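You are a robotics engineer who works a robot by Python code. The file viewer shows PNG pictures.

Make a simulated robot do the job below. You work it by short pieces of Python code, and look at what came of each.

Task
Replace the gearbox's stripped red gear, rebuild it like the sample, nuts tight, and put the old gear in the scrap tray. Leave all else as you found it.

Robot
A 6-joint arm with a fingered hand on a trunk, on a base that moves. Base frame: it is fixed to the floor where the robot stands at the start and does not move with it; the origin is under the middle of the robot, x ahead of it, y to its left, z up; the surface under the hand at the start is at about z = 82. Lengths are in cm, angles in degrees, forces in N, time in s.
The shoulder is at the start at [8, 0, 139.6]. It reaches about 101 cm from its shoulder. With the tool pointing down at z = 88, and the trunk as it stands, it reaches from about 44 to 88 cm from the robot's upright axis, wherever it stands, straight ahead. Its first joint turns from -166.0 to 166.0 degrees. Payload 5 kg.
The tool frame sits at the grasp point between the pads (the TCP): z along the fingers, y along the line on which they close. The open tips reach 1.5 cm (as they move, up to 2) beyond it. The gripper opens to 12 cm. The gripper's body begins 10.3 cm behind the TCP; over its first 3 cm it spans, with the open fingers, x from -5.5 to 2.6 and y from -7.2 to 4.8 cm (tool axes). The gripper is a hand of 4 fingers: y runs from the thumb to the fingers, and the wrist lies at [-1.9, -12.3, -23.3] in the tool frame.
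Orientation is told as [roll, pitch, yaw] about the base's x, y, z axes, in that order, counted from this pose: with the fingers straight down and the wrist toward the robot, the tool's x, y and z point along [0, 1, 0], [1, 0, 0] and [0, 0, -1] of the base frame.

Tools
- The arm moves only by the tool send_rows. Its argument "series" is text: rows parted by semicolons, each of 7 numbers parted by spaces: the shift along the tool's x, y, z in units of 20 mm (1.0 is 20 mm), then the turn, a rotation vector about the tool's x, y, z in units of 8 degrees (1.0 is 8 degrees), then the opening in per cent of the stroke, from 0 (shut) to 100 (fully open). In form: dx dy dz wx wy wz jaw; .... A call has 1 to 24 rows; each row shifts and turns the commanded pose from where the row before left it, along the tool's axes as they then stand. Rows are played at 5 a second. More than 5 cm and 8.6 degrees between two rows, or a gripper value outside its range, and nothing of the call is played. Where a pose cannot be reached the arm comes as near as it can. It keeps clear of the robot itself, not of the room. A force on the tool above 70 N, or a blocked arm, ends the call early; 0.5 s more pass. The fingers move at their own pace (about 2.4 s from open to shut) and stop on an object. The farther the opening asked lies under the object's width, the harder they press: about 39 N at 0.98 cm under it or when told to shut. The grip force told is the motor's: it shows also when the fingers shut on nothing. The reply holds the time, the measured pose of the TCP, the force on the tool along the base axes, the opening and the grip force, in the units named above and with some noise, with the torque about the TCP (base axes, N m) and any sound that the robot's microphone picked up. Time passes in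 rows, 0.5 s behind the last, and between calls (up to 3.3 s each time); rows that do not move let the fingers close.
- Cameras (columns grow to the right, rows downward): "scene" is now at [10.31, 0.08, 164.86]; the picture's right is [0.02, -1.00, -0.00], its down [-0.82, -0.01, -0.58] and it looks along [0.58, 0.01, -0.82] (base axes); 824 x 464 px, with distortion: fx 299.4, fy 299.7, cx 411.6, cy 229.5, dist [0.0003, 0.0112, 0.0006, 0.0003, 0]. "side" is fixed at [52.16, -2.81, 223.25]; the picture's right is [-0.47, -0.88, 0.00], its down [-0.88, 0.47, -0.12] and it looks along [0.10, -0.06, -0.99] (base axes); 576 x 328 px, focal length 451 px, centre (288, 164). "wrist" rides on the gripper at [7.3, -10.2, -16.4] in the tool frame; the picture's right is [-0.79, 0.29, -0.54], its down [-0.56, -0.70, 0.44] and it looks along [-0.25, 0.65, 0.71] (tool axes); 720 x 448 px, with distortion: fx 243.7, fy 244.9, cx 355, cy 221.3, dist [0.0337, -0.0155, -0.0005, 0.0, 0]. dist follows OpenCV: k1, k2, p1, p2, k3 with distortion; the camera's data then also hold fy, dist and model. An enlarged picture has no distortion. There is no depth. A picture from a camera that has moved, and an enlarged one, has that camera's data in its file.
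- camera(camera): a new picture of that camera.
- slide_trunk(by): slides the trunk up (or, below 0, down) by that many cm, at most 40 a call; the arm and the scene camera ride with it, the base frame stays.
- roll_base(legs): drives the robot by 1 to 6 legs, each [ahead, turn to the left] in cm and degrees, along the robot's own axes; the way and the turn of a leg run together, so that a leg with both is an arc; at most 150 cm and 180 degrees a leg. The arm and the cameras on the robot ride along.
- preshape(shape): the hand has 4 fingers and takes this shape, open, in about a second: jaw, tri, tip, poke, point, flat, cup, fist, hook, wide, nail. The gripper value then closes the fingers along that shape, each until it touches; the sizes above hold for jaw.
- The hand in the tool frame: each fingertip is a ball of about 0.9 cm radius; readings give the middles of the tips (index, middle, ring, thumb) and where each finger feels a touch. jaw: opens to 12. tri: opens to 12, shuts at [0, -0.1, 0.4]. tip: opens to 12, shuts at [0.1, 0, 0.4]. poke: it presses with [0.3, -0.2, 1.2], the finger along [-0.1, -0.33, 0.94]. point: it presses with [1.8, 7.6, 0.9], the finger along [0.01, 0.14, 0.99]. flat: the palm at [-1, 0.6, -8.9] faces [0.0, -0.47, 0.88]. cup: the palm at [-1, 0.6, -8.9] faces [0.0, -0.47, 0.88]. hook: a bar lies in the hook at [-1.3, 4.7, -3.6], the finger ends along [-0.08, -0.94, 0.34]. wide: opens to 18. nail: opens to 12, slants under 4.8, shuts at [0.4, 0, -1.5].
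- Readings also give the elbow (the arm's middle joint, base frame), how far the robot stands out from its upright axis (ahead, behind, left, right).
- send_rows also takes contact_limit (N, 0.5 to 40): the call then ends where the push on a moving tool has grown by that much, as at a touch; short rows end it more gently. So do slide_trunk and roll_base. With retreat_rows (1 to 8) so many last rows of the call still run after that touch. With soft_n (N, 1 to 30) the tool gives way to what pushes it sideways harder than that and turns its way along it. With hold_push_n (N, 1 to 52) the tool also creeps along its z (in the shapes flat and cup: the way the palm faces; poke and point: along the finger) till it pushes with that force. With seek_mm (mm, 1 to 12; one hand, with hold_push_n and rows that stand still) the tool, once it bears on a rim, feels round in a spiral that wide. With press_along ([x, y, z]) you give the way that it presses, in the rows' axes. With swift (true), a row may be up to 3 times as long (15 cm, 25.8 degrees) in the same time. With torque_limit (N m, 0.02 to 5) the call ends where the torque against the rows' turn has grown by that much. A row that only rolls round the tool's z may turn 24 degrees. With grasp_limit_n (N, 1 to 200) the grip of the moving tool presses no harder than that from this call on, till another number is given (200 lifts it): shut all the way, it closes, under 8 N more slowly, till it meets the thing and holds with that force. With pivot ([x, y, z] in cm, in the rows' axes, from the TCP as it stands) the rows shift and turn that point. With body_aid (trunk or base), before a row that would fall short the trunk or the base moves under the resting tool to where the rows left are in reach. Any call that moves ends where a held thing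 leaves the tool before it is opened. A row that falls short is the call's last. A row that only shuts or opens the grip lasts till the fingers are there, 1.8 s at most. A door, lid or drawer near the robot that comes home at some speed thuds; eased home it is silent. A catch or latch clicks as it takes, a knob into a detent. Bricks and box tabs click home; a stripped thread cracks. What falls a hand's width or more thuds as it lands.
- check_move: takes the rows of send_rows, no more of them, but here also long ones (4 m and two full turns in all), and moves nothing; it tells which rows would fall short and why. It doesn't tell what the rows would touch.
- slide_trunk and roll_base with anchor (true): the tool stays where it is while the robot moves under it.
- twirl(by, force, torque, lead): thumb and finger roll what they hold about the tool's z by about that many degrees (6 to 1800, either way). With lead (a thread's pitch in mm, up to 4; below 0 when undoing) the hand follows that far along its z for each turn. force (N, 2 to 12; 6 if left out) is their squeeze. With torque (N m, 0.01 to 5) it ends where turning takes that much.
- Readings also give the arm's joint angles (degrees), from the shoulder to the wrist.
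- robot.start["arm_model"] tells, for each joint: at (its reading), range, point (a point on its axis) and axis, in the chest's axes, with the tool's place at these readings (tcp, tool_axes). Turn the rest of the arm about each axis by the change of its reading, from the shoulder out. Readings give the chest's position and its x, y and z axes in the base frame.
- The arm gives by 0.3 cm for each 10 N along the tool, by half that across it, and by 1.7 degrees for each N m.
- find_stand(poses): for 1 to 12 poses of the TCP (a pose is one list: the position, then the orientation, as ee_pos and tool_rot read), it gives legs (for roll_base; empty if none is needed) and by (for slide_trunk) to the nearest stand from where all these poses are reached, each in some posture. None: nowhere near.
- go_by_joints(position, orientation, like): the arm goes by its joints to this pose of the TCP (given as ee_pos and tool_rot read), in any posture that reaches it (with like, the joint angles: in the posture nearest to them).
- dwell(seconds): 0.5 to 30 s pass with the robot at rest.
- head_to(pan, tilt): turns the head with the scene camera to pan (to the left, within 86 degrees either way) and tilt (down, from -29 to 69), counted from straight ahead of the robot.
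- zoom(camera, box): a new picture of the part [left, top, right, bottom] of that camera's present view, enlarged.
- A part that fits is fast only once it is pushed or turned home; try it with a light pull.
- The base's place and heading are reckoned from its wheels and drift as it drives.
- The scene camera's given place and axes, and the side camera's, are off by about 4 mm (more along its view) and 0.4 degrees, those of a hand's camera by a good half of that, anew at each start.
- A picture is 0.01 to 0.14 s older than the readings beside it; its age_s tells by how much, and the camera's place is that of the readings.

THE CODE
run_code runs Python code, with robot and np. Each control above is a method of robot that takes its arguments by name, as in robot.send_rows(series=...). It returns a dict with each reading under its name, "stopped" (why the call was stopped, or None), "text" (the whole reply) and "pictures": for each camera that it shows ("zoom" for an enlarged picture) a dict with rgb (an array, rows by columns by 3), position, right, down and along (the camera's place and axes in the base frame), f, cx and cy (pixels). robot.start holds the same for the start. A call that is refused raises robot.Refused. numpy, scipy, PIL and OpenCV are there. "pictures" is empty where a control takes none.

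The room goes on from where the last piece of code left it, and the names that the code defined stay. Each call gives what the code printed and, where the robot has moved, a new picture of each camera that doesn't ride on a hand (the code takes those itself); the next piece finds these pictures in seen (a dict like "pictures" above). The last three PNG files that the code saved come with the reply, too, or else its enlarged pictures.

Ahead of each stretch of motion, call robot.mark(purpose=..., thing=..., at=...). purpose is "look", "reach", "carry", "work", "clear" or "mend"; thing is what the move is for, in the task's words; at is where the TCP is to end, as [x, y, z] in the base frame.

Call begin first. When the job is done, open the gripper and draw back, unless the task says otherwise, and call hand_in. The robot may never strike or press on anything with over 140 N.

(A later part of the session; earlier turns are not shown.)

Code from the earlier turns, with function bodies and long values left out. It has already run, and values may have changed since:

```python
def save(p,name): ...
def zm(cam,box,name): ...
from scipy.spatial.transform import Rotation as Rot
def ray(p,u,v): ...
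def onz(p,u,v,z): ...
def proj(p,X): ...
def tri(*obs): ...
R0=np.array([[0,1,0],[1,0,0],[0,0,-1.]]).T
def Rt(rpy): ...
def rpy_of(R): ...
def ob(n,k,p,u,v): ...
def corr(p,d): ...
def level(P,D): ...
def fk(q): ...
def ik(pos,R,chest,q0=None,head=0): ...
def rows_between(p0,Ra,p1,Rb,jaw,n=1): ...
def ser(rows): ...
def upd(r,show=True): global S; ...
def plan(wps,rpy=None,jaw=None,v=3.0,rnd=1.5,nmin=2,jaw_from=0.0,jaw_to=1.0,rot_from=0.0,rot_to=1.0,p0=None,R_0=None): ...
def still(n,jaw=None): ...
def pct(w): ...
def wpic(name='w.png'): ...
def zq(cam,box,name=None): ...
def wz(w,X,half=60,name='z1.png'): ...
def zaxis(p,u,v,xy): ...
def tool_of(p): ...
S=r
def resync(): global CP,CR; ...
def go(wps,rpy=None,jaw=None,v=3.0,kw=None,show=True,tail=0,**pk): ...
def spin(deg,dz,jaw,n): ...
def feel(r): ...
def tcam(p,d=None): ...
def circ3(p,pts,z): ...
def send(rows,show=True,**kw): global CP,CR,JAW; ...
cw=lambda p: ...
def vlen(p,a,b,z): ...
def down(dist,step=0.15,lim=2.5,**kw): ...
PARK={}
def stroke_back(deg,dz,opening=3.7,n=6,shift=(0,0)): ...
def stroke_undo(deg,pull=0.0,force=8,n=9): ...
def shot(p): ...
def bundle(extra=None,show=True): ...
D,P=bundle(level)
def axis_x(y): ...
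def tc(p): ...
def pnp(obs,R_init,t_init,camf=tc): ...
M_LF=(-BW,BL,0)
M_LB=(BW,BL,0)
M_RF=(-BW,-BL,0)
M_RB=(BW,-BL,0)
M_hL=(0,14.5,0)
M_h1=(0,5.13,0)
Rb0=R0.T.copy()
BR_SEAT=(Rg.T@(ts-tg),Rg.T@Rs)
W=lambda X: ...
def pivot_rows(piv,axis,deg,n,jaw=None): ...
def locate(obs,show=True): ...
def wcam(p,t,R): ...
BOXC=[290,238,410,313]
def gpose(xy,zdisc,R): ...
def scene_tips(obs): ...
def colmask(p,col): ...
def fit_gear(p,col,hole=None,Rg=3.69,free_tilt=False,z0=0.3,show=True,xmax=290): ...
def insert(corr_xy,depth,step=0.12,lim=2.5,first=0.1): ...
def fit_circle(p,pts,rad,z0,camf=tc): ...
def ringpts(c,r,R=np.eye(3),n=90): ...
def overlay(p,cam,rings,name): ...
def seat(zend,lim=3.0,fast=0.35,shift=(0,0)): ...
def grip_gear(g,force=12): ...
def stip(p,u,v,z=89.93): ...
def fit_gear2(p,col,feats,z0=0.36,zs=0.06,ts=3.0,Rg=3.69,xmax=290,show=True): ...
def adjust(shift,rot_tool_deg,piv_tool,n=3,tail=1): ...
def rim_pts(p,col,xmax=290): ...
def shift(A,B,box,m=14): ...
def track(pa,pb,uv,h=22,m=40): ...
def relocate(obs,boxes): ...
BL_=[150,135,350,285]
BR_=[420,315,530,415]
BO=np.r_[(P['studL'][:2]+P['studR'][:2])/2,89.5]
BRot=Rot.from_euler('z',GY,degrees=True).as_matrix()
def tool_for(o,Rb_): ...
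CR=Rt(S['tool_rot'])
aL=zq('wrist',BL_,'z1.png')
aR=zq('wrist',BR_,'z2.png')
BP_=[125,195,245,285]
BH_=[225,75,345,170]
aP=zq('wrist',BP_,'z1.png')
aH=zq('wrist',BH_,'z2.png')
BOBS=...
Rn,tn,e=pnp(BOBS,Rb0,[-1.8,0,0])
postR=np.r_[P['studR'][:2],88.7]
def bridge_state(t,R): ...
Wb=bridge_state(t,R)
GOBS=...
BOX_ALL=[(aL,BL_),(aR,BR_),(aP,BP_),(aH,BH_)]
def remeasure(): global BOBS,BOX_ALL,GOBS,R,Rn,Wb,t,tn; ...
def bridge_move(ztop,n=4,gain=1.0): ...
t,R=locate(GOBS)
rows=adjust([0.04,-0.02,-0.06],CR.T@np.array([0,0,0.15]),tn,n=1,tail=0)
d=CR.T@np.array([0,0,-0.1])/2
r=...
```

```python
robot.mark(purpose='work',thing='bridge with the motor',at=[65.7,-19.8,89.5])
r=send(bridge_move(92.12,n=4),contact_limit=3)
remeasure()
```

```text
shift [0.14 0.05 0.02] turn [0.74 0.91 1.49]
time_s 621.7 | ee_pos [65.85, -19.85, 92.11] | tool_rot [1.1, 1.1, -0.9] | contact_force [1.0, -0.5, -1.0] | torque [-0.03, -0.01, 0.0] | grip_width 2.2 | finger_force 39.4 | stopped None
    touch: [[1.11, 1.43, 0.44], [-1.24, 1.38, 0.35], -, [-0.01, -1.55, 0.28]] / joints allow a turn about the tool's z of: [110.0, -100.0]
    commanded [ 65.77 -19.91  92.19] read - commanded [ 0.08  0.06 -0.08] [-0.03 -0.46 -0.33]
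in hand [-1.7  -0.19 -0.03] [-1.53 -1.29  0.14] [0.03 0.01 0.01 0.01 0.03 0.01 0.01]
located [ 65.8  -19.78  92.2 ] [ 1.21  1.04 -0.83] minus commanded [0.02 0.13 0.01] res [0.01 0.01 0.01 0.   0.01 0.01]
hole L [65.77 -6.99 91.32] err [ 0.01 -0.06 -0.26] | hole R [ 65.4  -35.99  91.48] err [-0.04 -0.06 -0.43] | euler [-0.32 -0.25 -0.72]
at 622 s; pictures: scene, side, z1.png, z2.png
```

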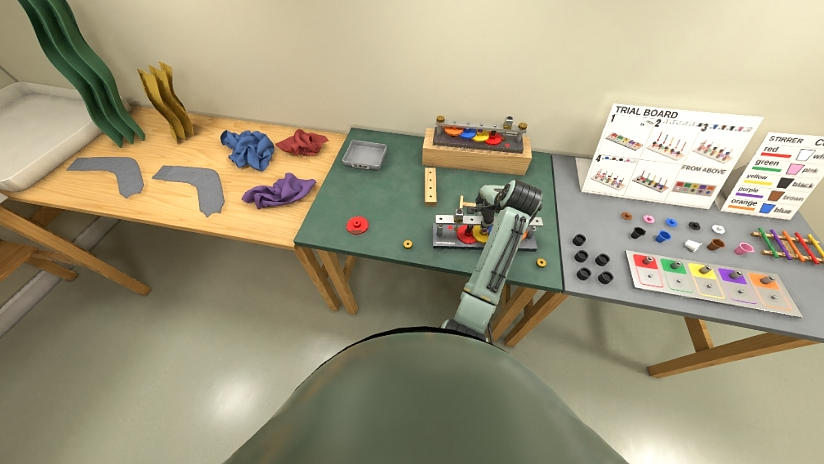

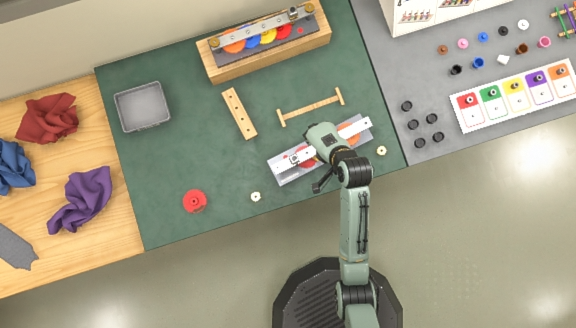

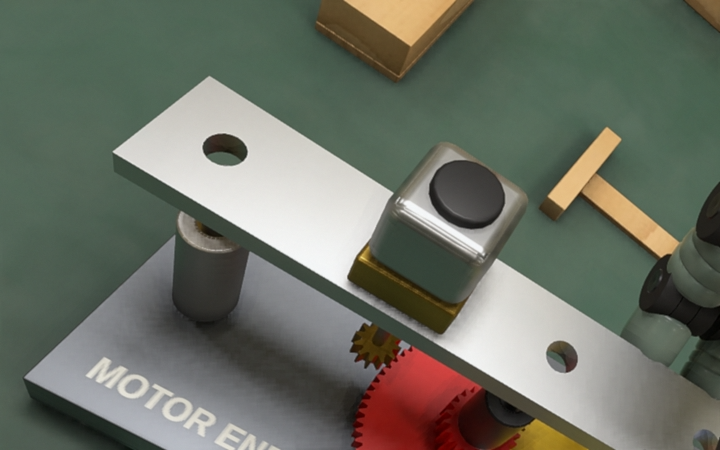

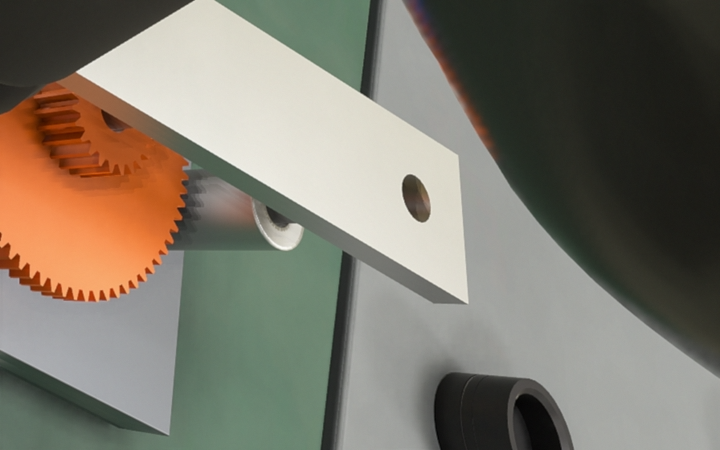

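```python
rows=adjust([0.0,-0.05,-0.08],np.zeros(3),tn,n=1,tail=0)
d=CR.T@np.array([0,0,-0.1])/2
r=send(rows+[np.r_[d,0,0,0,0]]*9+still(2),contact_limit=2.5)
remeasure()
```

```text
time_s 624.3 | ee_pos [65.77, -19.93, 91.25] | tool_rot [1.0, 1.0, -0.9] | contact_force [-0.7, 0.4, -2.1] | torque [-0.04, 0.01, 0.02] | grip_width 2.2 | finger_force 39.1 | stopped None
    mean force: [0.41, 0.29, -2.19] / touch: [[1.16, 1.31, 0.5], [-1.12, 1.36, 0.42], -, [0.08, -1.64, 0.3]] / joints allow a turn about the tool's z of: [120.0, -100.0]
    commanded [ 65.77 -19.96  91.2 ] read - commanded [-0.    0.03  0.05] [-0.13 -0.55 -0.33]
in hand [-1.61 -0.24 -0.25] [-0.98 -0.7   0.18] [0.25 0.25 0.03 0.02 0.57 0.02 0.1 ]
located [ 65.79 -19.89  91.28] [ 1.15  1.   -0.87] minus commanded [0.01 0.07 0.08] res [0.01 0.   0.02 0.   0.01 0.01]
hole L [65.7  -7.   90.75] err [ 0.08 -0.04  0.31] | hole R [ 65.35 -36.    90.66] err [ 0.02 -0.05  0.38] | euler [ 0.17  0.3  -0.71]
at 624 s; pictures: scene, side, z1.png, z2.png
```

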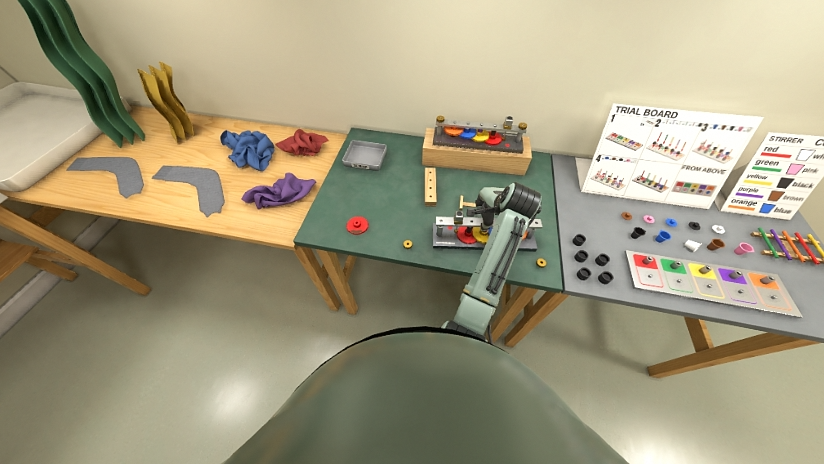

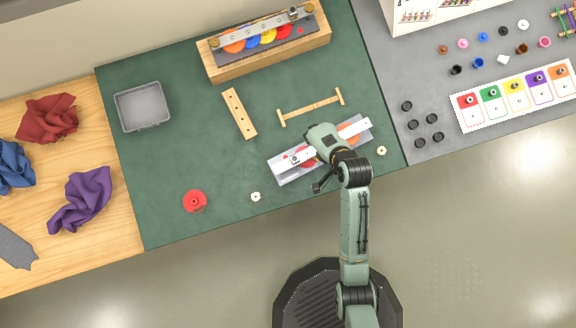

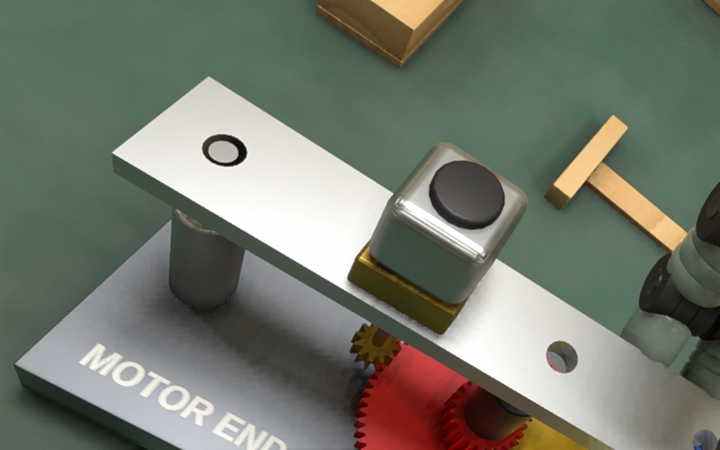

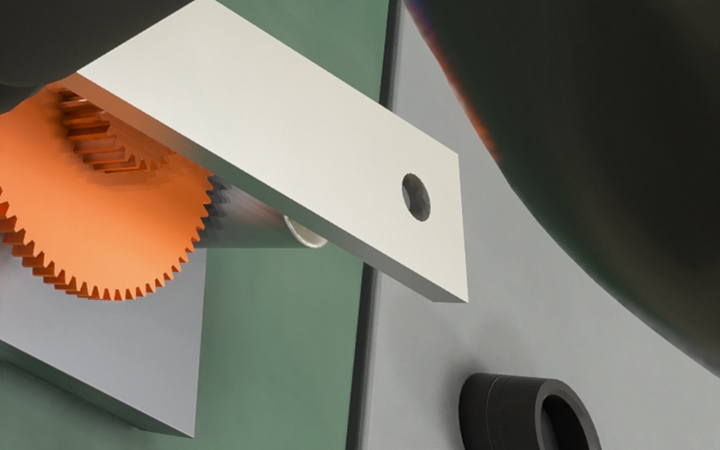

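```python
BOBS=[o for o in BOBS if o[3] in (M_LF,M_LB,M_RF,M_RB)]
rows=adjust([0.0,0.0,-0.3],CR.T@np.array([0.25,0,0]),tn,n=2,tail=0)
d=CR.T@np.array([0,0,-0.1])/2
r=send(rows+[np.r_[d,0,0,0,0]]*19+still(2),contact_limit=3.5)
remeasure(); a=zq('wrist',[290,230,410,305],'z3.png')
```

```text
time_s 628.0 | ee_pos [65.6, -19.88, 89.66] | tool_rot [1.6, 1.0, -1.1] | contact_force [1.6, -2.3, -1.0] | torque [-0.03, -0.04, -0.13] | grip_width 1.9 | finger_force 39.0 | stopped stopped in row 16: the force on the tool changed by as much as was asked; the commanded pose now lies on the row's line, as far along as the tool got
    touch: [[1.26, 1.44, 0.32], [-0.8, 1.34, 0.45], -, [0.1, -1.63, 0.3]] / joints allow a turn about the tool's z of: [130.0, -100.0] / stopped in row 16: the force on the tool changed by as much as was asked; the commanded pose now lies on the row's line, as far along as the tool got
    commanded [ 65.78 -19.96  89.66] read - commanded [-0.18  0.08 -0.  ] [ 0.22 -0.56 -0.54]
lost baseFR 0.53
in hand [-0.06  0.44  0.82] [-10.05 -13.98  -1.49] [0.12 0.13 0.12 0.13]
located [ 65.75 -19.88  89.66] [ 1.68  1.03 -1.12] minus commanded [-0.03  0.08  0.  ] res [0.02 0.05 0.01 0.01 0.03]
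hole L [67.57 -5.74 86.01] err [-1.79 -1.31  5.04] | hole R [ 65.12 -34.34  90.12] err [ 0.24 -1.71  0.92] | euler [ -8.35 -12.9   -3.02]
at 628 s; pictures: scene, side, z1.png, z2.png, z3.png
```

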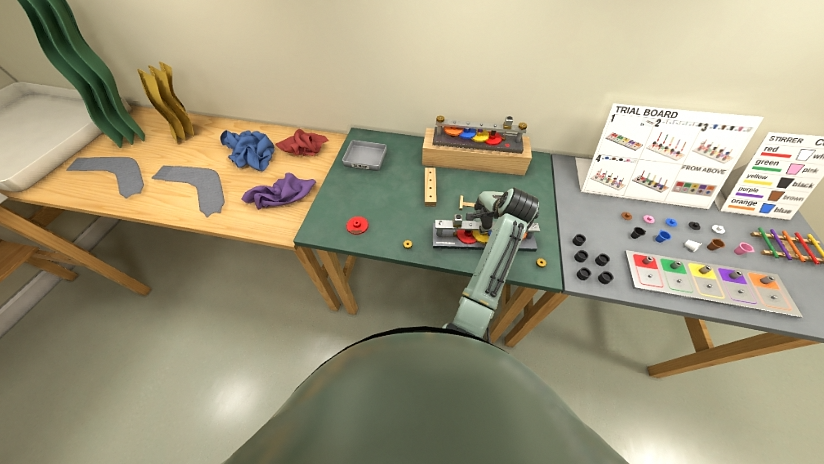

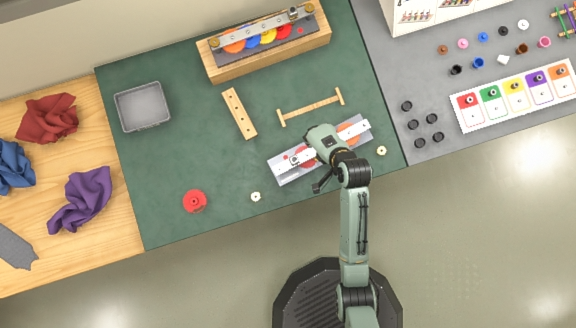

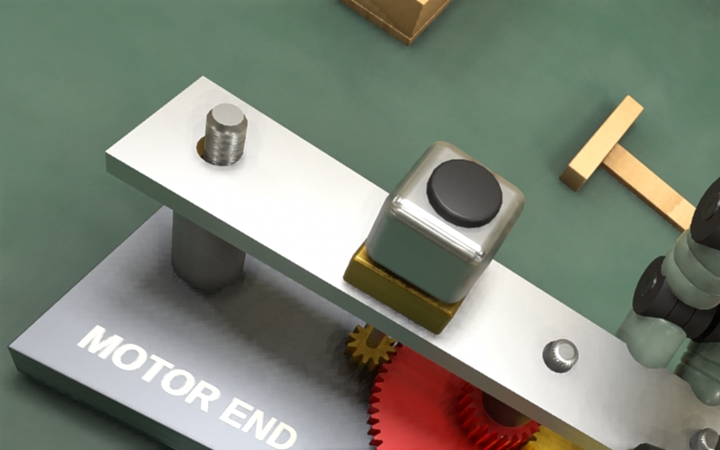

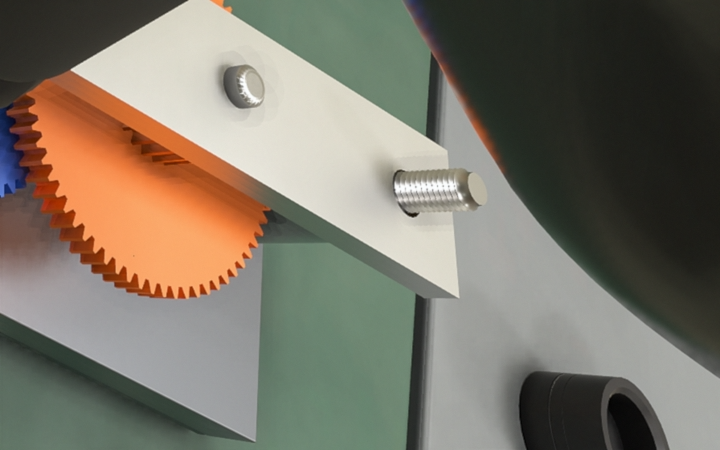

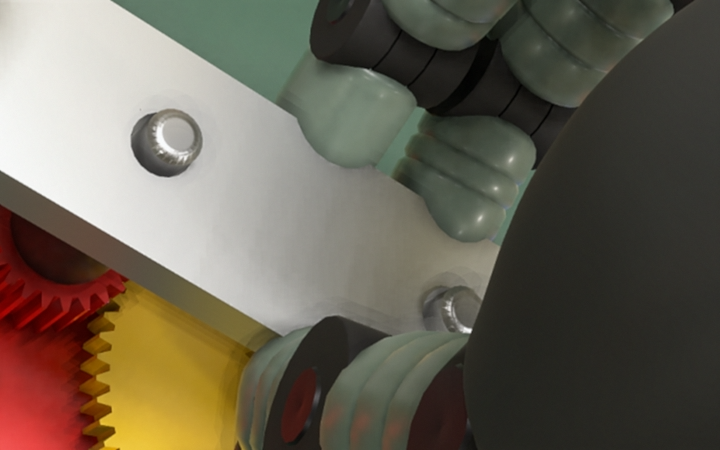

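```python
robot.mark(purpose='clear',thing='bridge with the motor',at=[65.7,-19.9,94])
r=send([np.r_[np.zeros(6),pct(w)] for w in (3.0,3.6,4.2)]+still(1,pct(4.2)))
aL=zq('wrist',BL_,'z1.png'); aR=zq('wrist',BR_,'z2.png'); a=zq('wrist',[215,205,335,290],'z3.png')
```

```text
time_s 629.8 | ee_pos [65.59, -19.91, 89.56] | tool_rot [1.7, 1.0, -0.9] | contact_force [0.1, 0.3, -0.1] | torque [-0.02, -0.04, 0.02] | grip_width 4.16 | finger_force 0.0 | stopped None
    mean force: [0.86, -0.83, -0.62] / joints allow a turn about the tool's z of: [130.0, -100.0]
    commanded [ 65.78 -19.96  89.66] read - commanded [-0.19  0.05 -0.1 ] [ 0.32 -0.56 -0.35]
at 630 s; pictures: scene, side, z1.png, z2.png, z3.png
```

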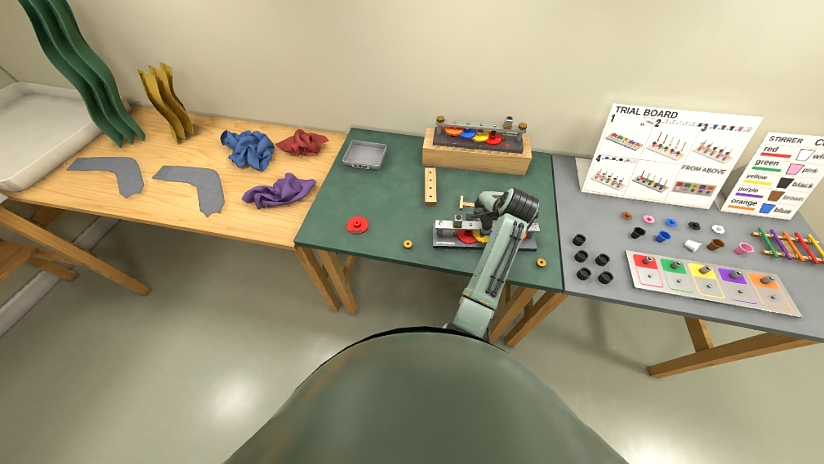

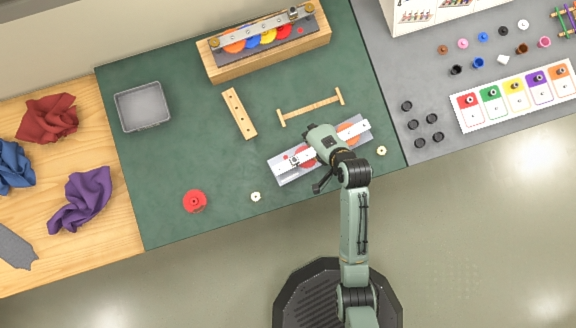

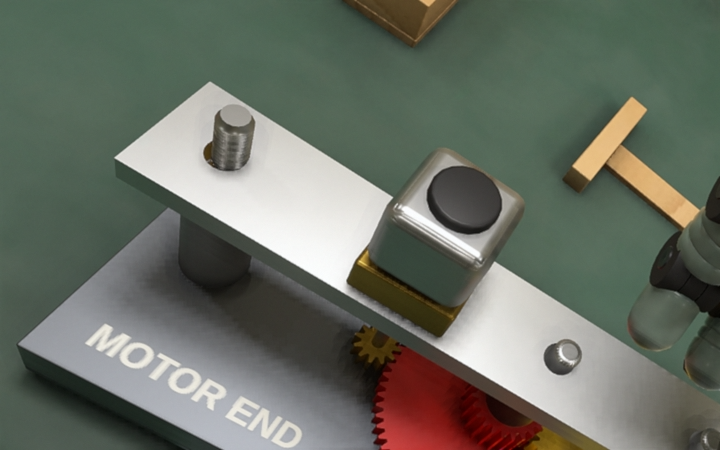

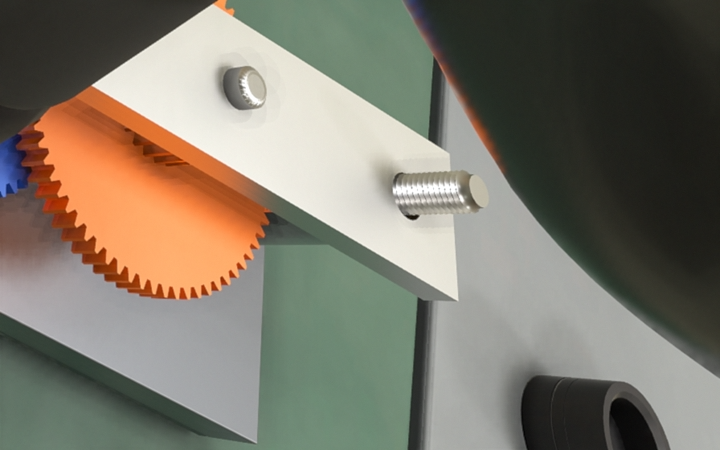

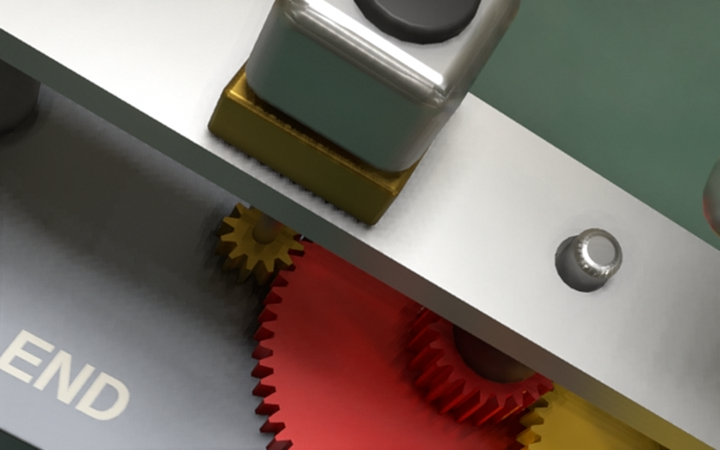

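```python
t,R=locate([(aL,236,115,'studL'),(aR,478,192,'studR'),(aL,17.5,345,'baseFL'),(aR,257,443,'baseFR'),(aR,256,87,'s4'),(aL,569,352,'s1'),(aL,632,97,'rLbl')])
Rn,tn,e=pnp([(aL,114.5,158,M_LF),(aL,210,81,M_LB),(aR,458,300,M_RF),(aR,449.5,154,M_RB),(aL,226.5,154,M_hL),(aL,560,359,M_h1)],Rb0,[-1.7,-0.2,0.05]); print(e)
Wb=bridge_state(t,R); print(Wb([0,0,0]),BR_SEAT[0])
c=wcam(aL,t,R); print('LF',zaxis(c,114.5,158,Wb(M_LF)[:2]), 'RF',zaxis(wcam(aR,t,R),458,300,Wb(M_RF)[:2]))
```

```text
located [ 65.71 -19.79  89.66] [ 1.45  0.98 -1.08] minus commanded [-0.06  0.17 -0.  ] res [0.05 0.05 0.09 0.04 0.03 0.01 0.16]
[0.01 0.01 0.01 0.01 0.02 0.  ]
hole L [65.76 -7.03 88.66] err [ 0.02 -0.02  2.4 ] | hole R [ 65.3  -36.02  88.64] err [ 0.07 -0.03  2.4 ] | euler [ 0.02 -0.34 -0.91]
[ 65.52 -21.53  89.45] [ 65.5  -21.57  89.5 ]
LF [64.28 -5.5  89.43] RF [ 63.78 -37.5   89.43]
at 630 s; pictures: none, as the robot has not moved
```

```python
CR=Rt(S['tool_rot']); CP=t.copy()
NP=PARK['nutR'][0][:2]
robot.mark(purpose='reach',thing='right thumb nut',at=[*NP,83.5])
r=go([[CP[0],CP[1],95.0],[58,-35,95.0],[*NP,93.0]],[0,0,0],v=2.8,rnd=3,rot_from=0.2)
b=zq('scene',[428,205,548,255],'z2.png')
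r=upd(robot.preshape(shape='tip'),False); JAW=100.
r=go([[*NP,85.2]],[0,0,0],pct(4.0),v=1.3,jaw_to=0.75,tail=2)
a=zq('wrist',BOXC,'z1.png')
```

```text
time_s 632.9 | ee_pos [56.67, -38.57, 93.18] | tool_rot [-0.1, 0.1, 0.2] | contact_force [0.5, -0.3, -0.1] | torque [-0.01, -0.01, 0.02] | grip_width 4.17 | finger_force 0.3 | stopped None
    joints allow a turn about the tool's z of: [140.0, -80.0]
    commanded [ 56.5 -38.5  93. ] read - commanded [ 0.17 -0.07  0.18] [-0.1  0.1  0.2]
time_s 636.2 | ee_pos [56.42, -38.6, 85.29] | tool_rot [-0.2, 0.1, 0.2] | contact_force [0.3, 0.8, 0.9] | torque [-0.01, -0.01, -0.01] | grip_width 3.83 | finger_force 0.1 | stopped None
    mean force: [0.17, -0.24, -0.02] / joints allow a turn about the tool's z of: [160.0, -70.0]
    commanded [ 56.5 -38.5  85.2] read - commanded [-0.08 -0.1   0.09] [-0.2  0.1  0.2]
at 636 s; pictures: scene, side, z2.png, z1.png
```

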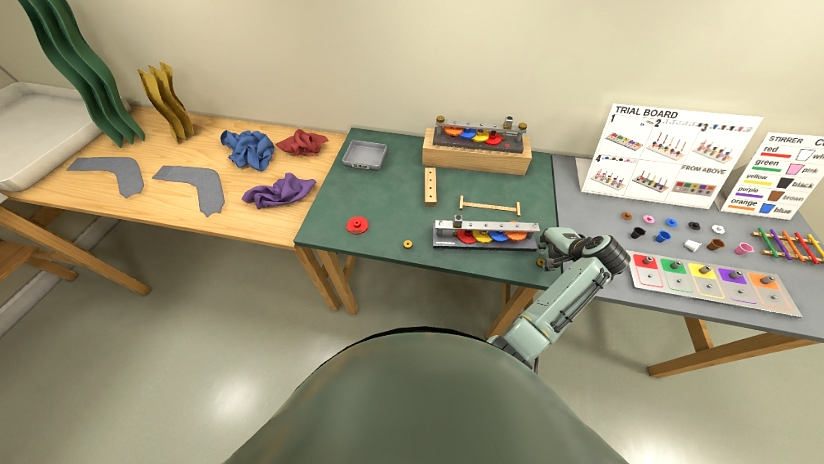

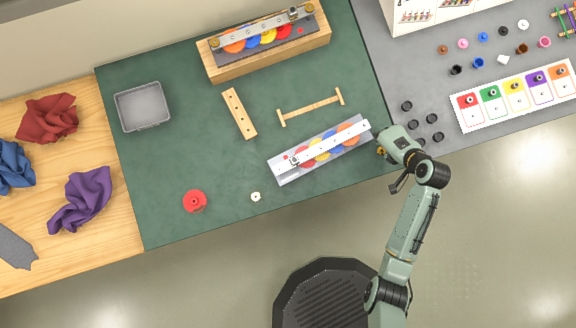

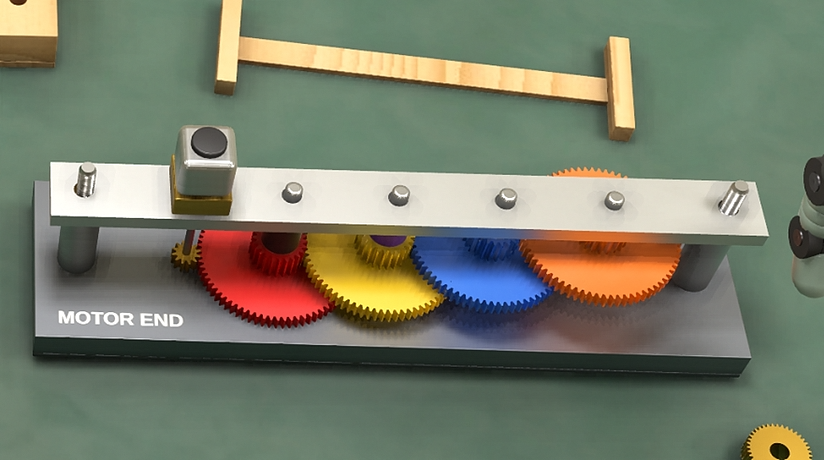

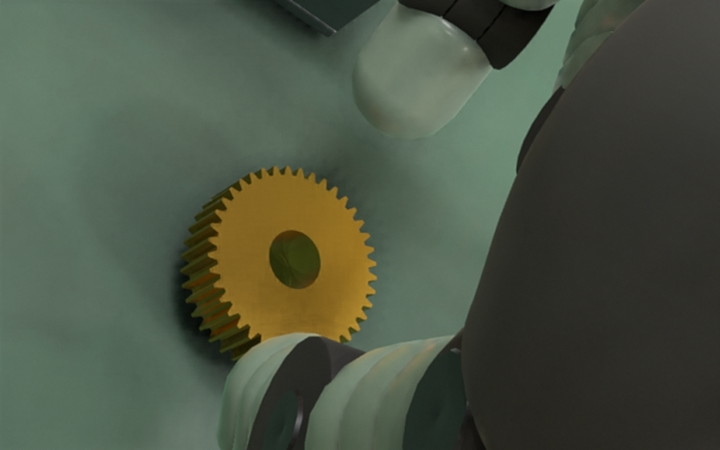

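```python
g=onz(tc(a),294.5,259.5,1.95); print(g, fit_circle(a,[(208,251),(287,166),(378,263),(345,195),(232,187),(222,305),(360,322)],1.41,1.95))
tgt=CP+CR@np.r_[g[:2]-[0.03,-0.08],0]; tgt[2]=83.42
r=go([tgt],[0.1,0,0],pct(3.5),v=0.8,tail=2)
a0=zq('wrist',BOXC,'z1.png')
```

```text
[ 0.19 -0.26  1.95] (array([ 0.2 , -0.24,  1.95]), np.float64(1.4161043023429543), array([ 0.23, -0.29,  1.87]))
time_s 637.6 | ee_pos [56.33, -38.39, 83.59] | tool_rot [-0.2, 0.1, 0.2] | contact_force [1.0, 0.3, 1.7] | torque [-0.02, -0.05, 0.0] | grip_width 3.32 | finger_force 0.0 | stopped None
    mean force: [-0.02, -0.58, 1.56] / touch: [[0.4, 2.9, 1.59], -, -, -] / joints allow a turn about the tool's z of: [160.0, -60.0]
    commanded [ 56.32 -38.34  83.42] read - commanded [ 0.01 -0.05  0.17] [-0.3  0.1  0.2]
at 638 s; pictures: scene, side, z1.png
```

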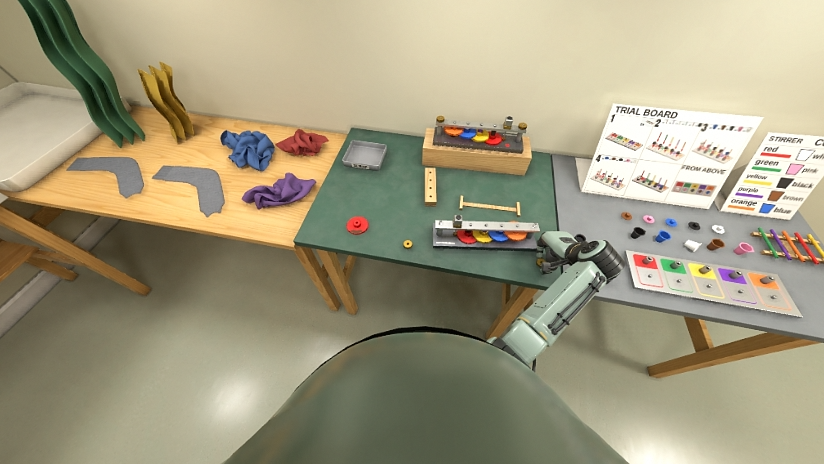

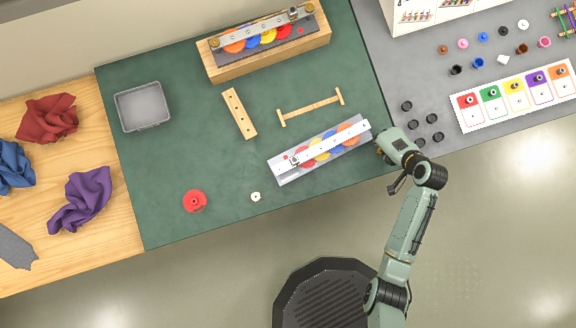

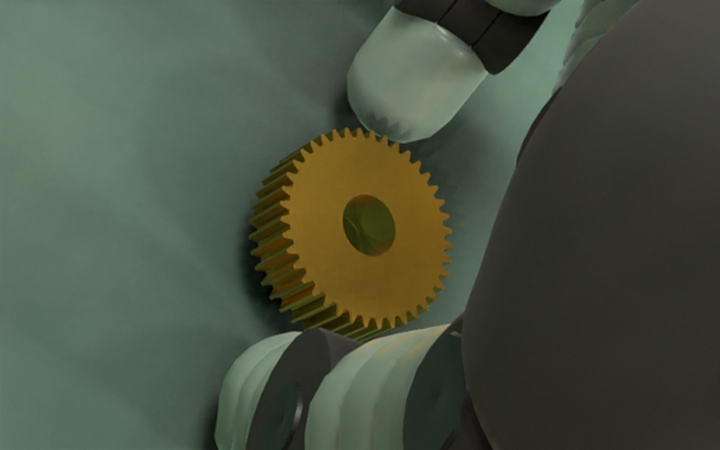

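```python
r=send(still(1,0)+still(2,0),grasp_limit_n=9); print(r['fingertips'])
a0=zq('wrist',BOXC,'z0.png')
if r['grip_width']>1.8:
    robot.mark(purpose='carry',thing='right thumb nut',at=[65.4,-36.05,91.7])
    CP[2]+=0.1
    r=go([[CP[0],CP[1],94.3],[65.42,-36.05,94.8],[65.42,-36.05,93.2]],[0.2,0,30],v=1.8,rnd=3,rot_from=0.2,rot_to=0.9,tail=1)
    a=zq('wrist',BOXC,'z1.png'); w33=wpic('w0.png')
```

```text
time_s 639.3 | ee_pos [56.34, -38.37, 83.58] | tool_rot [-0.2, 0.1, 0.2] | contact_force [0.1, -0.2, 1.3] | torque [-0.01, -0.01, -0.03] | grip_width 2.33 | finger_force 8.7 | stopped None
    mean force: [0.56, -0.26, 1.7] / touch: [[0.11, 1.52, 0.61], -, -, [0.06, -1.28, 0.33]] / joints allow a turn about the tool's z of: [160.0, -60.0]
    commanded [ 56.32 -38.34  83.42] read - commanded [ 0.02 -0.03  0.16] [-0.3  0.1  0.2]
[[0.12, 2.05, 0.5], [-1.15, -0.42, -6.58], [-3.32, -0.65, -7.49], [-0.03, -2.03, 0.27]]
time_s 643.1 | ee_pos [65.48, -36.01, 93.19] | tool_rot [0.1, 0.1, 30.2] | contact_force [-0.1, 0.8, -0.3] | torque [0.0, -0.03, -0.02] | grip_width 2.33 | finger_force 8.9 | stopped None
    touch: [[0.04, 1.42, 0.47], -, -, [0.21, -1.36, 0.29]] / joints allow a turn about the tool's z of: [170.0, -30.0]
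    commanded [ 65.42 -36.05  93.2 ] read - commanded [ 0.06  0.04 -0.01] [-0.14  0.04  0.2 ]
at 643 s; pictures: scene, side, z0.png, z1.png, w0.png
```

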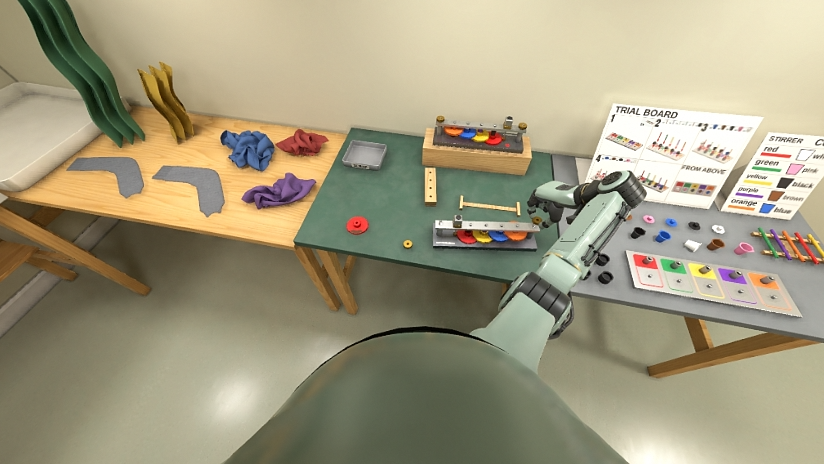

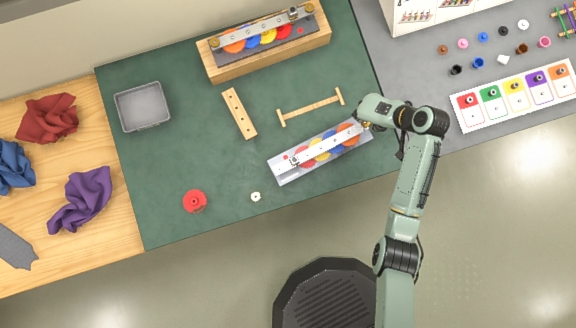

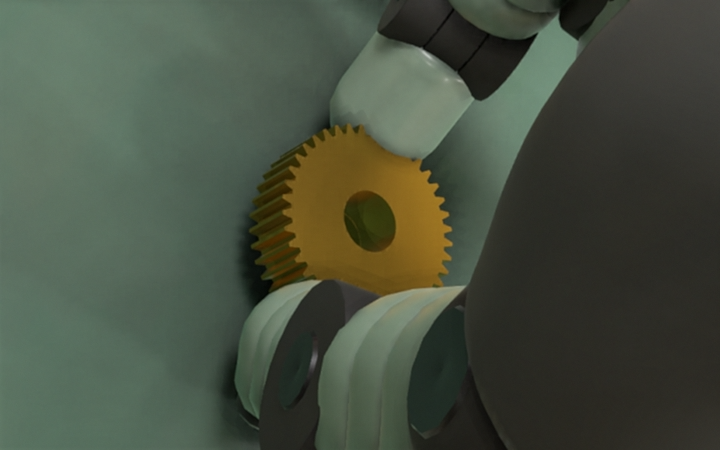

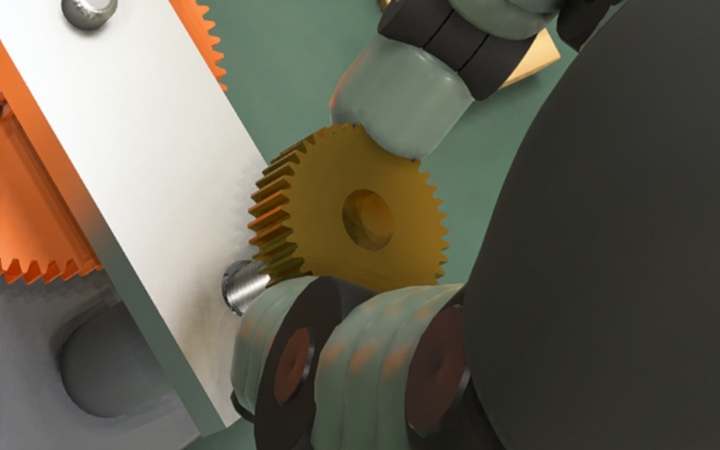

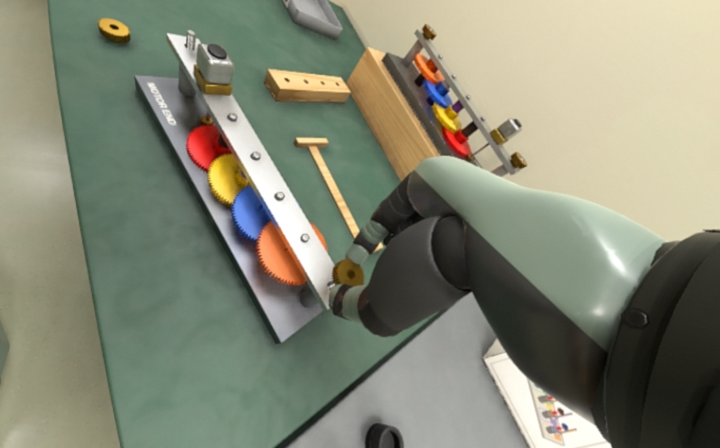

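```python
BN2=[215,105,345,255]; BN3=[255,275,355,350]
a2=zq('wrist',BN2,'z2.png'); a3=zq('wrist',BN3,'z3.png')
```

```text
at 643 s; pictures: z2.png, z3.png
```

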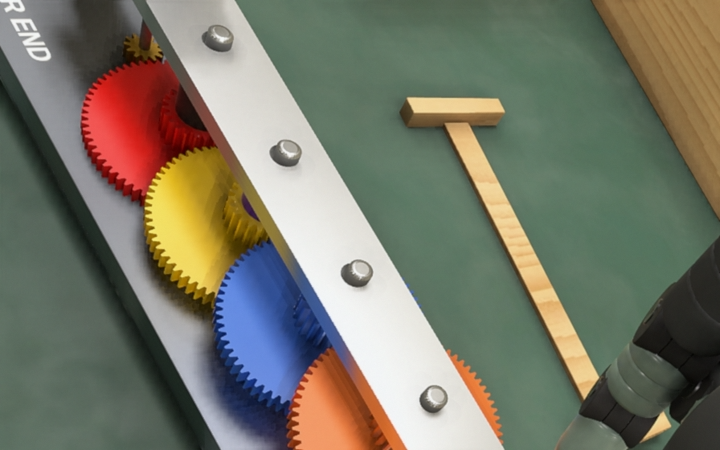

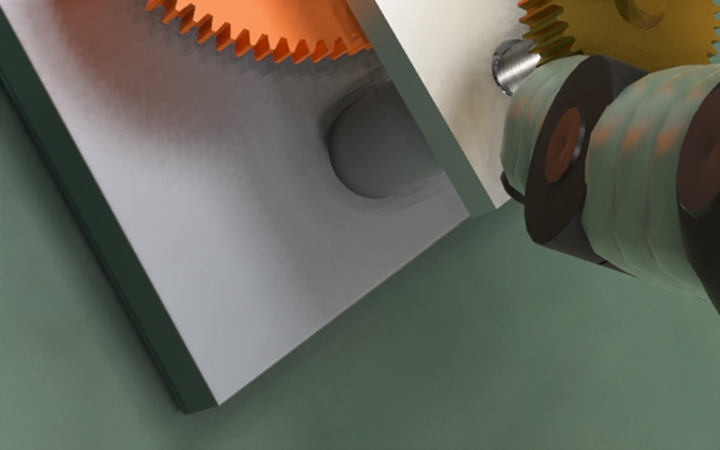

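```python
NOBS=[(a2,221,33,'s1'),(a2,289,148,'s2'),(a2,360,269,'s3'),(a2,436,394,'s4'),(a3,218,405,'baseFR'),(a3,497,208,[63.78,-37.5,89.46])]
t,R=locate(NOBS)
nb=onz(tc(a),367.5,219.5,0.25)+[0,0,1.35]; e=P['studR']-(t+R@nb); print(nb,e)
c=wcam(a,t,R); overlay(a,c,[(ringpts(np.r_[P['studR'][:2],89.46],0.4),(0,255,0)),(ringpts(t+R@(nb-[0,0,1.35]),1.41,R),(0,255,255)),(ringpts(t+R@(nb-[0,0,0.45]),1.41,R),(0,255,255))],'o.png')
```

```text
located [ 65.52 -35.98  93.15] [ 0.19  0.16 30.24] minus commanded [ 0.1   0.07 -0.05] res [0.01 0.   0.02 0.03 0.03 0.02]
[ 0.05 -0.07  1.6 ] [-0.06 -0.08 -0.5 ]
at 643 s; pictures: o.png
```

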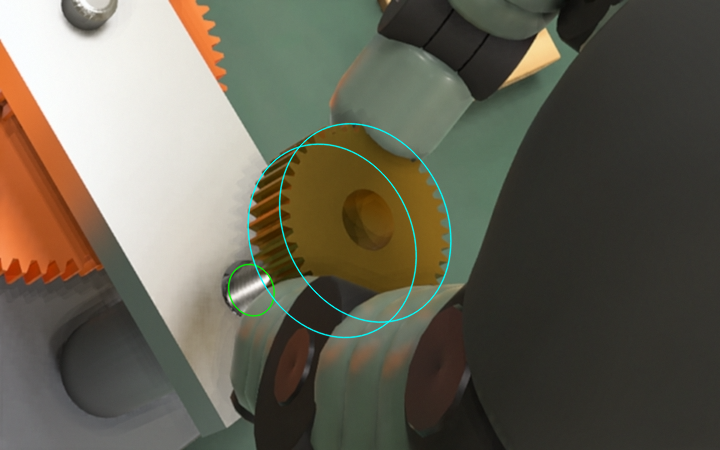

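```python
r=insert(e[:2],1.9,step=0.11,lim=2.0,first=0.1)
a=zq('wrist',BOXC,'z1.png')
```

```text
time_s 647.1 | ee_pos [65.53, -36.12, 91.76] | tool_rot [0.0, 0.1, 30.1] | contact_force [0.6, 0.7, 1.0] | torque [-0.02, -0.05, -0.01] | grip_width 2.15 | finger_force 9.3 | stopped stopped in row 17: the force on the tool changed by as much as was asked; the commanded pose now lies on the row's line, as far along as the tool got
    touch: [[0.15, 1.4, 0.4], -, -, [0.12, -1.38, 0.37]] / joints allow a turn about the tool's z of: [170.0, -20.0] / stopped in row 17: the force on the tool changed by as much as was asked; the commanded pose now lies on the row's line, as far along as the tool got
    commanded [ 65.36 -36.13  91.76] read - commanded [ 0.17  0.01 -0.  ] [-0.22 -0.01  0.1 ]
at 647 s; pictures: scene, side, z1.png
```

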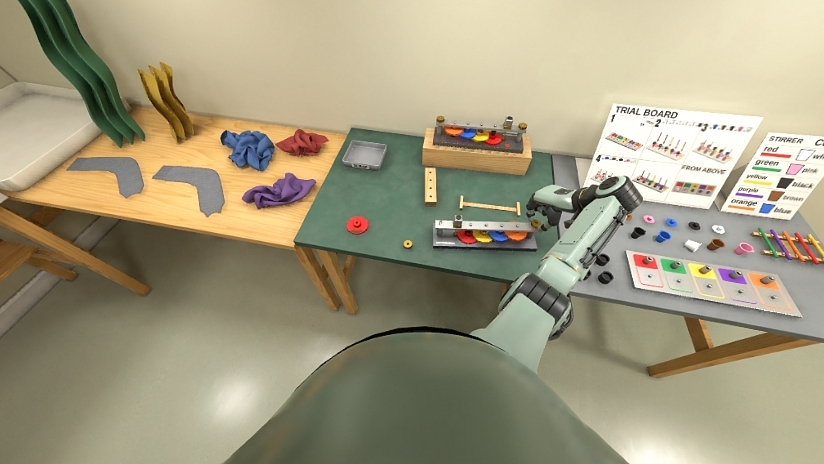

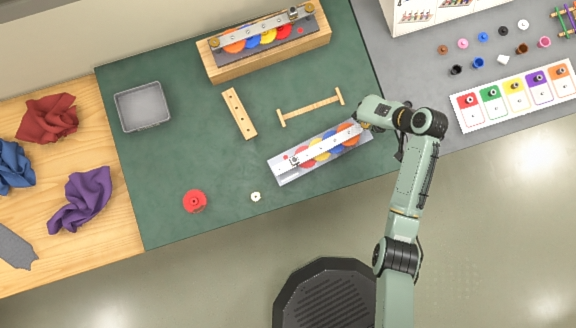

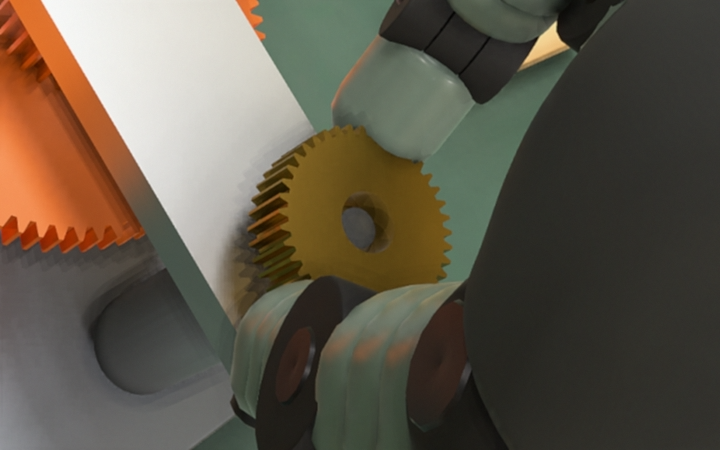

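```python
robot.mark(purpose='work',thing='right thumb nut',at=[65.42,-36.08,91.15])
def stroke_on(deg,push=0.06,force=8,n=15,tl=0.12,grip=True):
    if grip: send(still(1,0),show=False,grasp_limit_n=force)
    r=send(spin(deg,-(0.125*deg/360+push),0,n),show=False,torque_limit=tl)
    print('grip',r['grip_width'],r['finger_force'],r['ee_pos'],r['tool_rot'],r['contact_force'],feel(r),r['torque'][2],r['stopped'] and r['stopped'][:90], [l for l in r['text'].split('\n') if 'sound' in l or 'heard' in l])
    return r
r=stroke_on(150,push=0.08,grip=False); nR=150
a=zq('wrist',BOXC,'z1.png')
```

```text
grip 2.09 8.4 [65.29, -36.11, 91.51] [-0.1, -0.3, -120.0] [1.5, 0.3, 3.1] {'touch': [[0.07, 1.31, 0.47], None, None, [0.1, -1.4, 0.33]]} 0.02 None []
at 650 s; pictures: scene, side, z1.png
```

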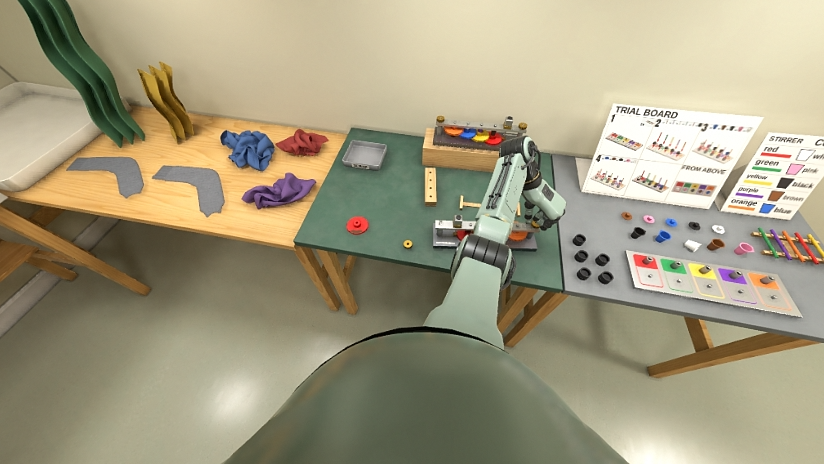

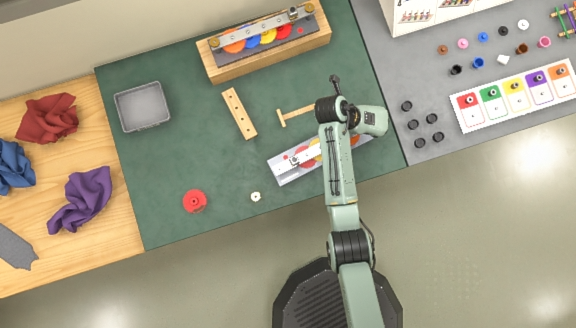

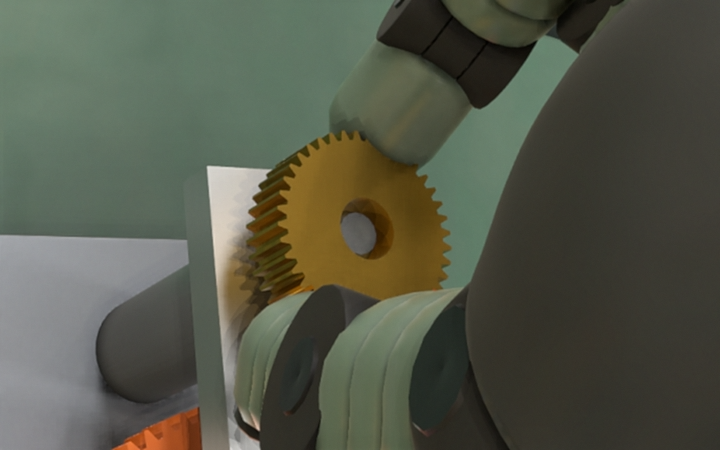

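```python
def back_on(deg,ztarget,opening=3.8,n=9,shift=(0,0)):
    zc=0.6*CP[2]+0.4*S['ee_pos'][2]
    r=stroke_back(-deg,ztarget-zc,opening,n,shift); CP[2]=ztarget; return r
for i in range(3):
    back_on(150,max(91.2,91.42-0.125*nR/360)); r=stroke_on(150,push=0.04); nR+=150
    if r['stopped']: break
print(nR,CP)
a=zq('wrist',BOXC,'z1.png')
```

```text
grip 2.15 8.0 [65.41, -36.21, 91.23] [-0.2, -0.3, -120.0] [1.3, 2.5, 2.0] {'touch': [[0.1, 1.25, 0.49], None, None, [-0.03, -1.36, 0.38]]} 0.0 None []
grip 2.41 8.2 [65.24, -36.24, 91.07] [0.1, -0.3, -120.1] [0.8, 5.0, 0.8] {'touch': [[0.13, 1.24, 0.43], None, None, [0.02, -1.67, 0.38]]} 0.02 None []
grip 2.36 8.1 [65.45, -36.03, 91.09] [-0.2, -0.3, -120.3] [0.0, 1.2, 3.5] {'touch': [[0.1, 1.3, 0.37], None, None, [0.01, -1.6, 0.64]]} 0.05 None []
600 [ 65.35 -36.13  91.17]
at 677 s; pictures: scene, side, z1.png
```

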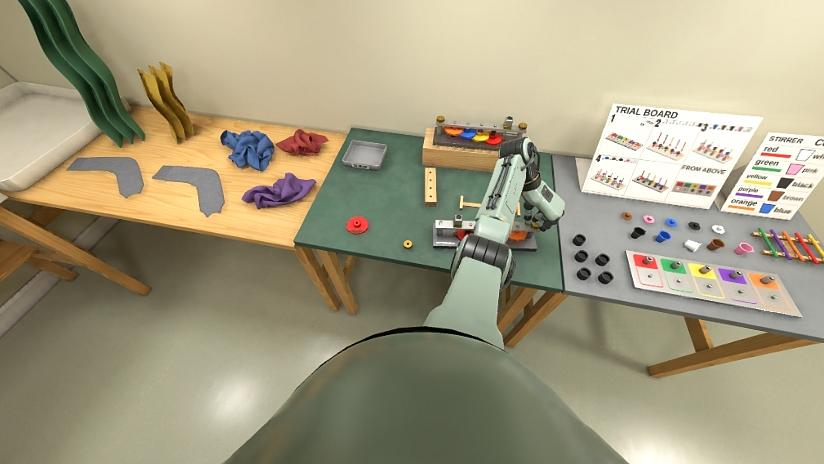

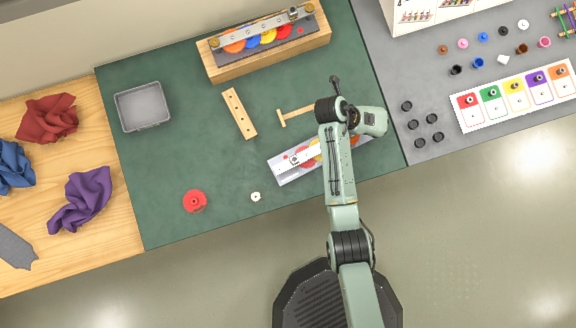

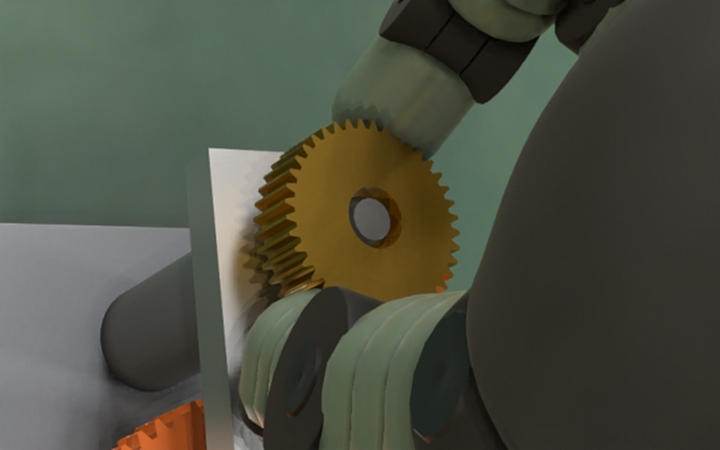

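```python
for i in range(5):
    back_on(150,91.28,shift=(0.03,0.04) if i==0 else (0,0)); r=stroke_on(150,push=-0.03,tl=0.1); nR+=150
    if r['stopped']: break
print(nR,CP,rpy_of(CR))
a=zq('wrist',BOXC,'z1.png')
```

```text
grip 2.15 7.9 [65.45, -36.16, 91.16] [-0.2, -0.5, -120.2] [-0.8, 2.7, -0.5] {'touch': [[0.11, 1.32, 0.5], None, None, [0.02, -1.48, 0.53]]} 0.0 None []
grip 2.07 7.5 [65.36, -36.07, 91.06] [-0.2, -0.2, -120.3] [-0.7, 0.9, 0.7] {'touch': [[0.18, 1.27, 0.5], None, None, [-0.03, -1.4, 0.28]]} -0.01 None []
grip 2.31 8.8 [65.39, -36.12, 91.3] [-0.2, -0.5, -120.3] [-1.0, 1.0, -0.1] {'touch': [[0.09, 1.25, 0.5], None, None, [0.05, -1.4, 0.31]]} 0.06 None []
grip 1.84 8.2 [65.29, -36.17, 91.48] [-0.1, -0.3, -120.2] [-0.2, -1.1, 0.7] {'touch': [[0.19, 1.19, 0.62], None, None, [0.0, -1.47, 0.4]]} 0.03 None []
grip 2.39 7.2 [65.37, -36.11, 91.19] [-0.3, -0.2, -120.3] [-1.1, 1.6, -0.7] {'touch': [[0.07, 1.34, 0.53], None, None, [0.09, -1.44, 0.28]]} 0.0 None []
1350 [ 65.39 -36.09  91.26] [  -0.17    0.1  -119.96]
at 720 s; pictures: scene, side, z1.png
```

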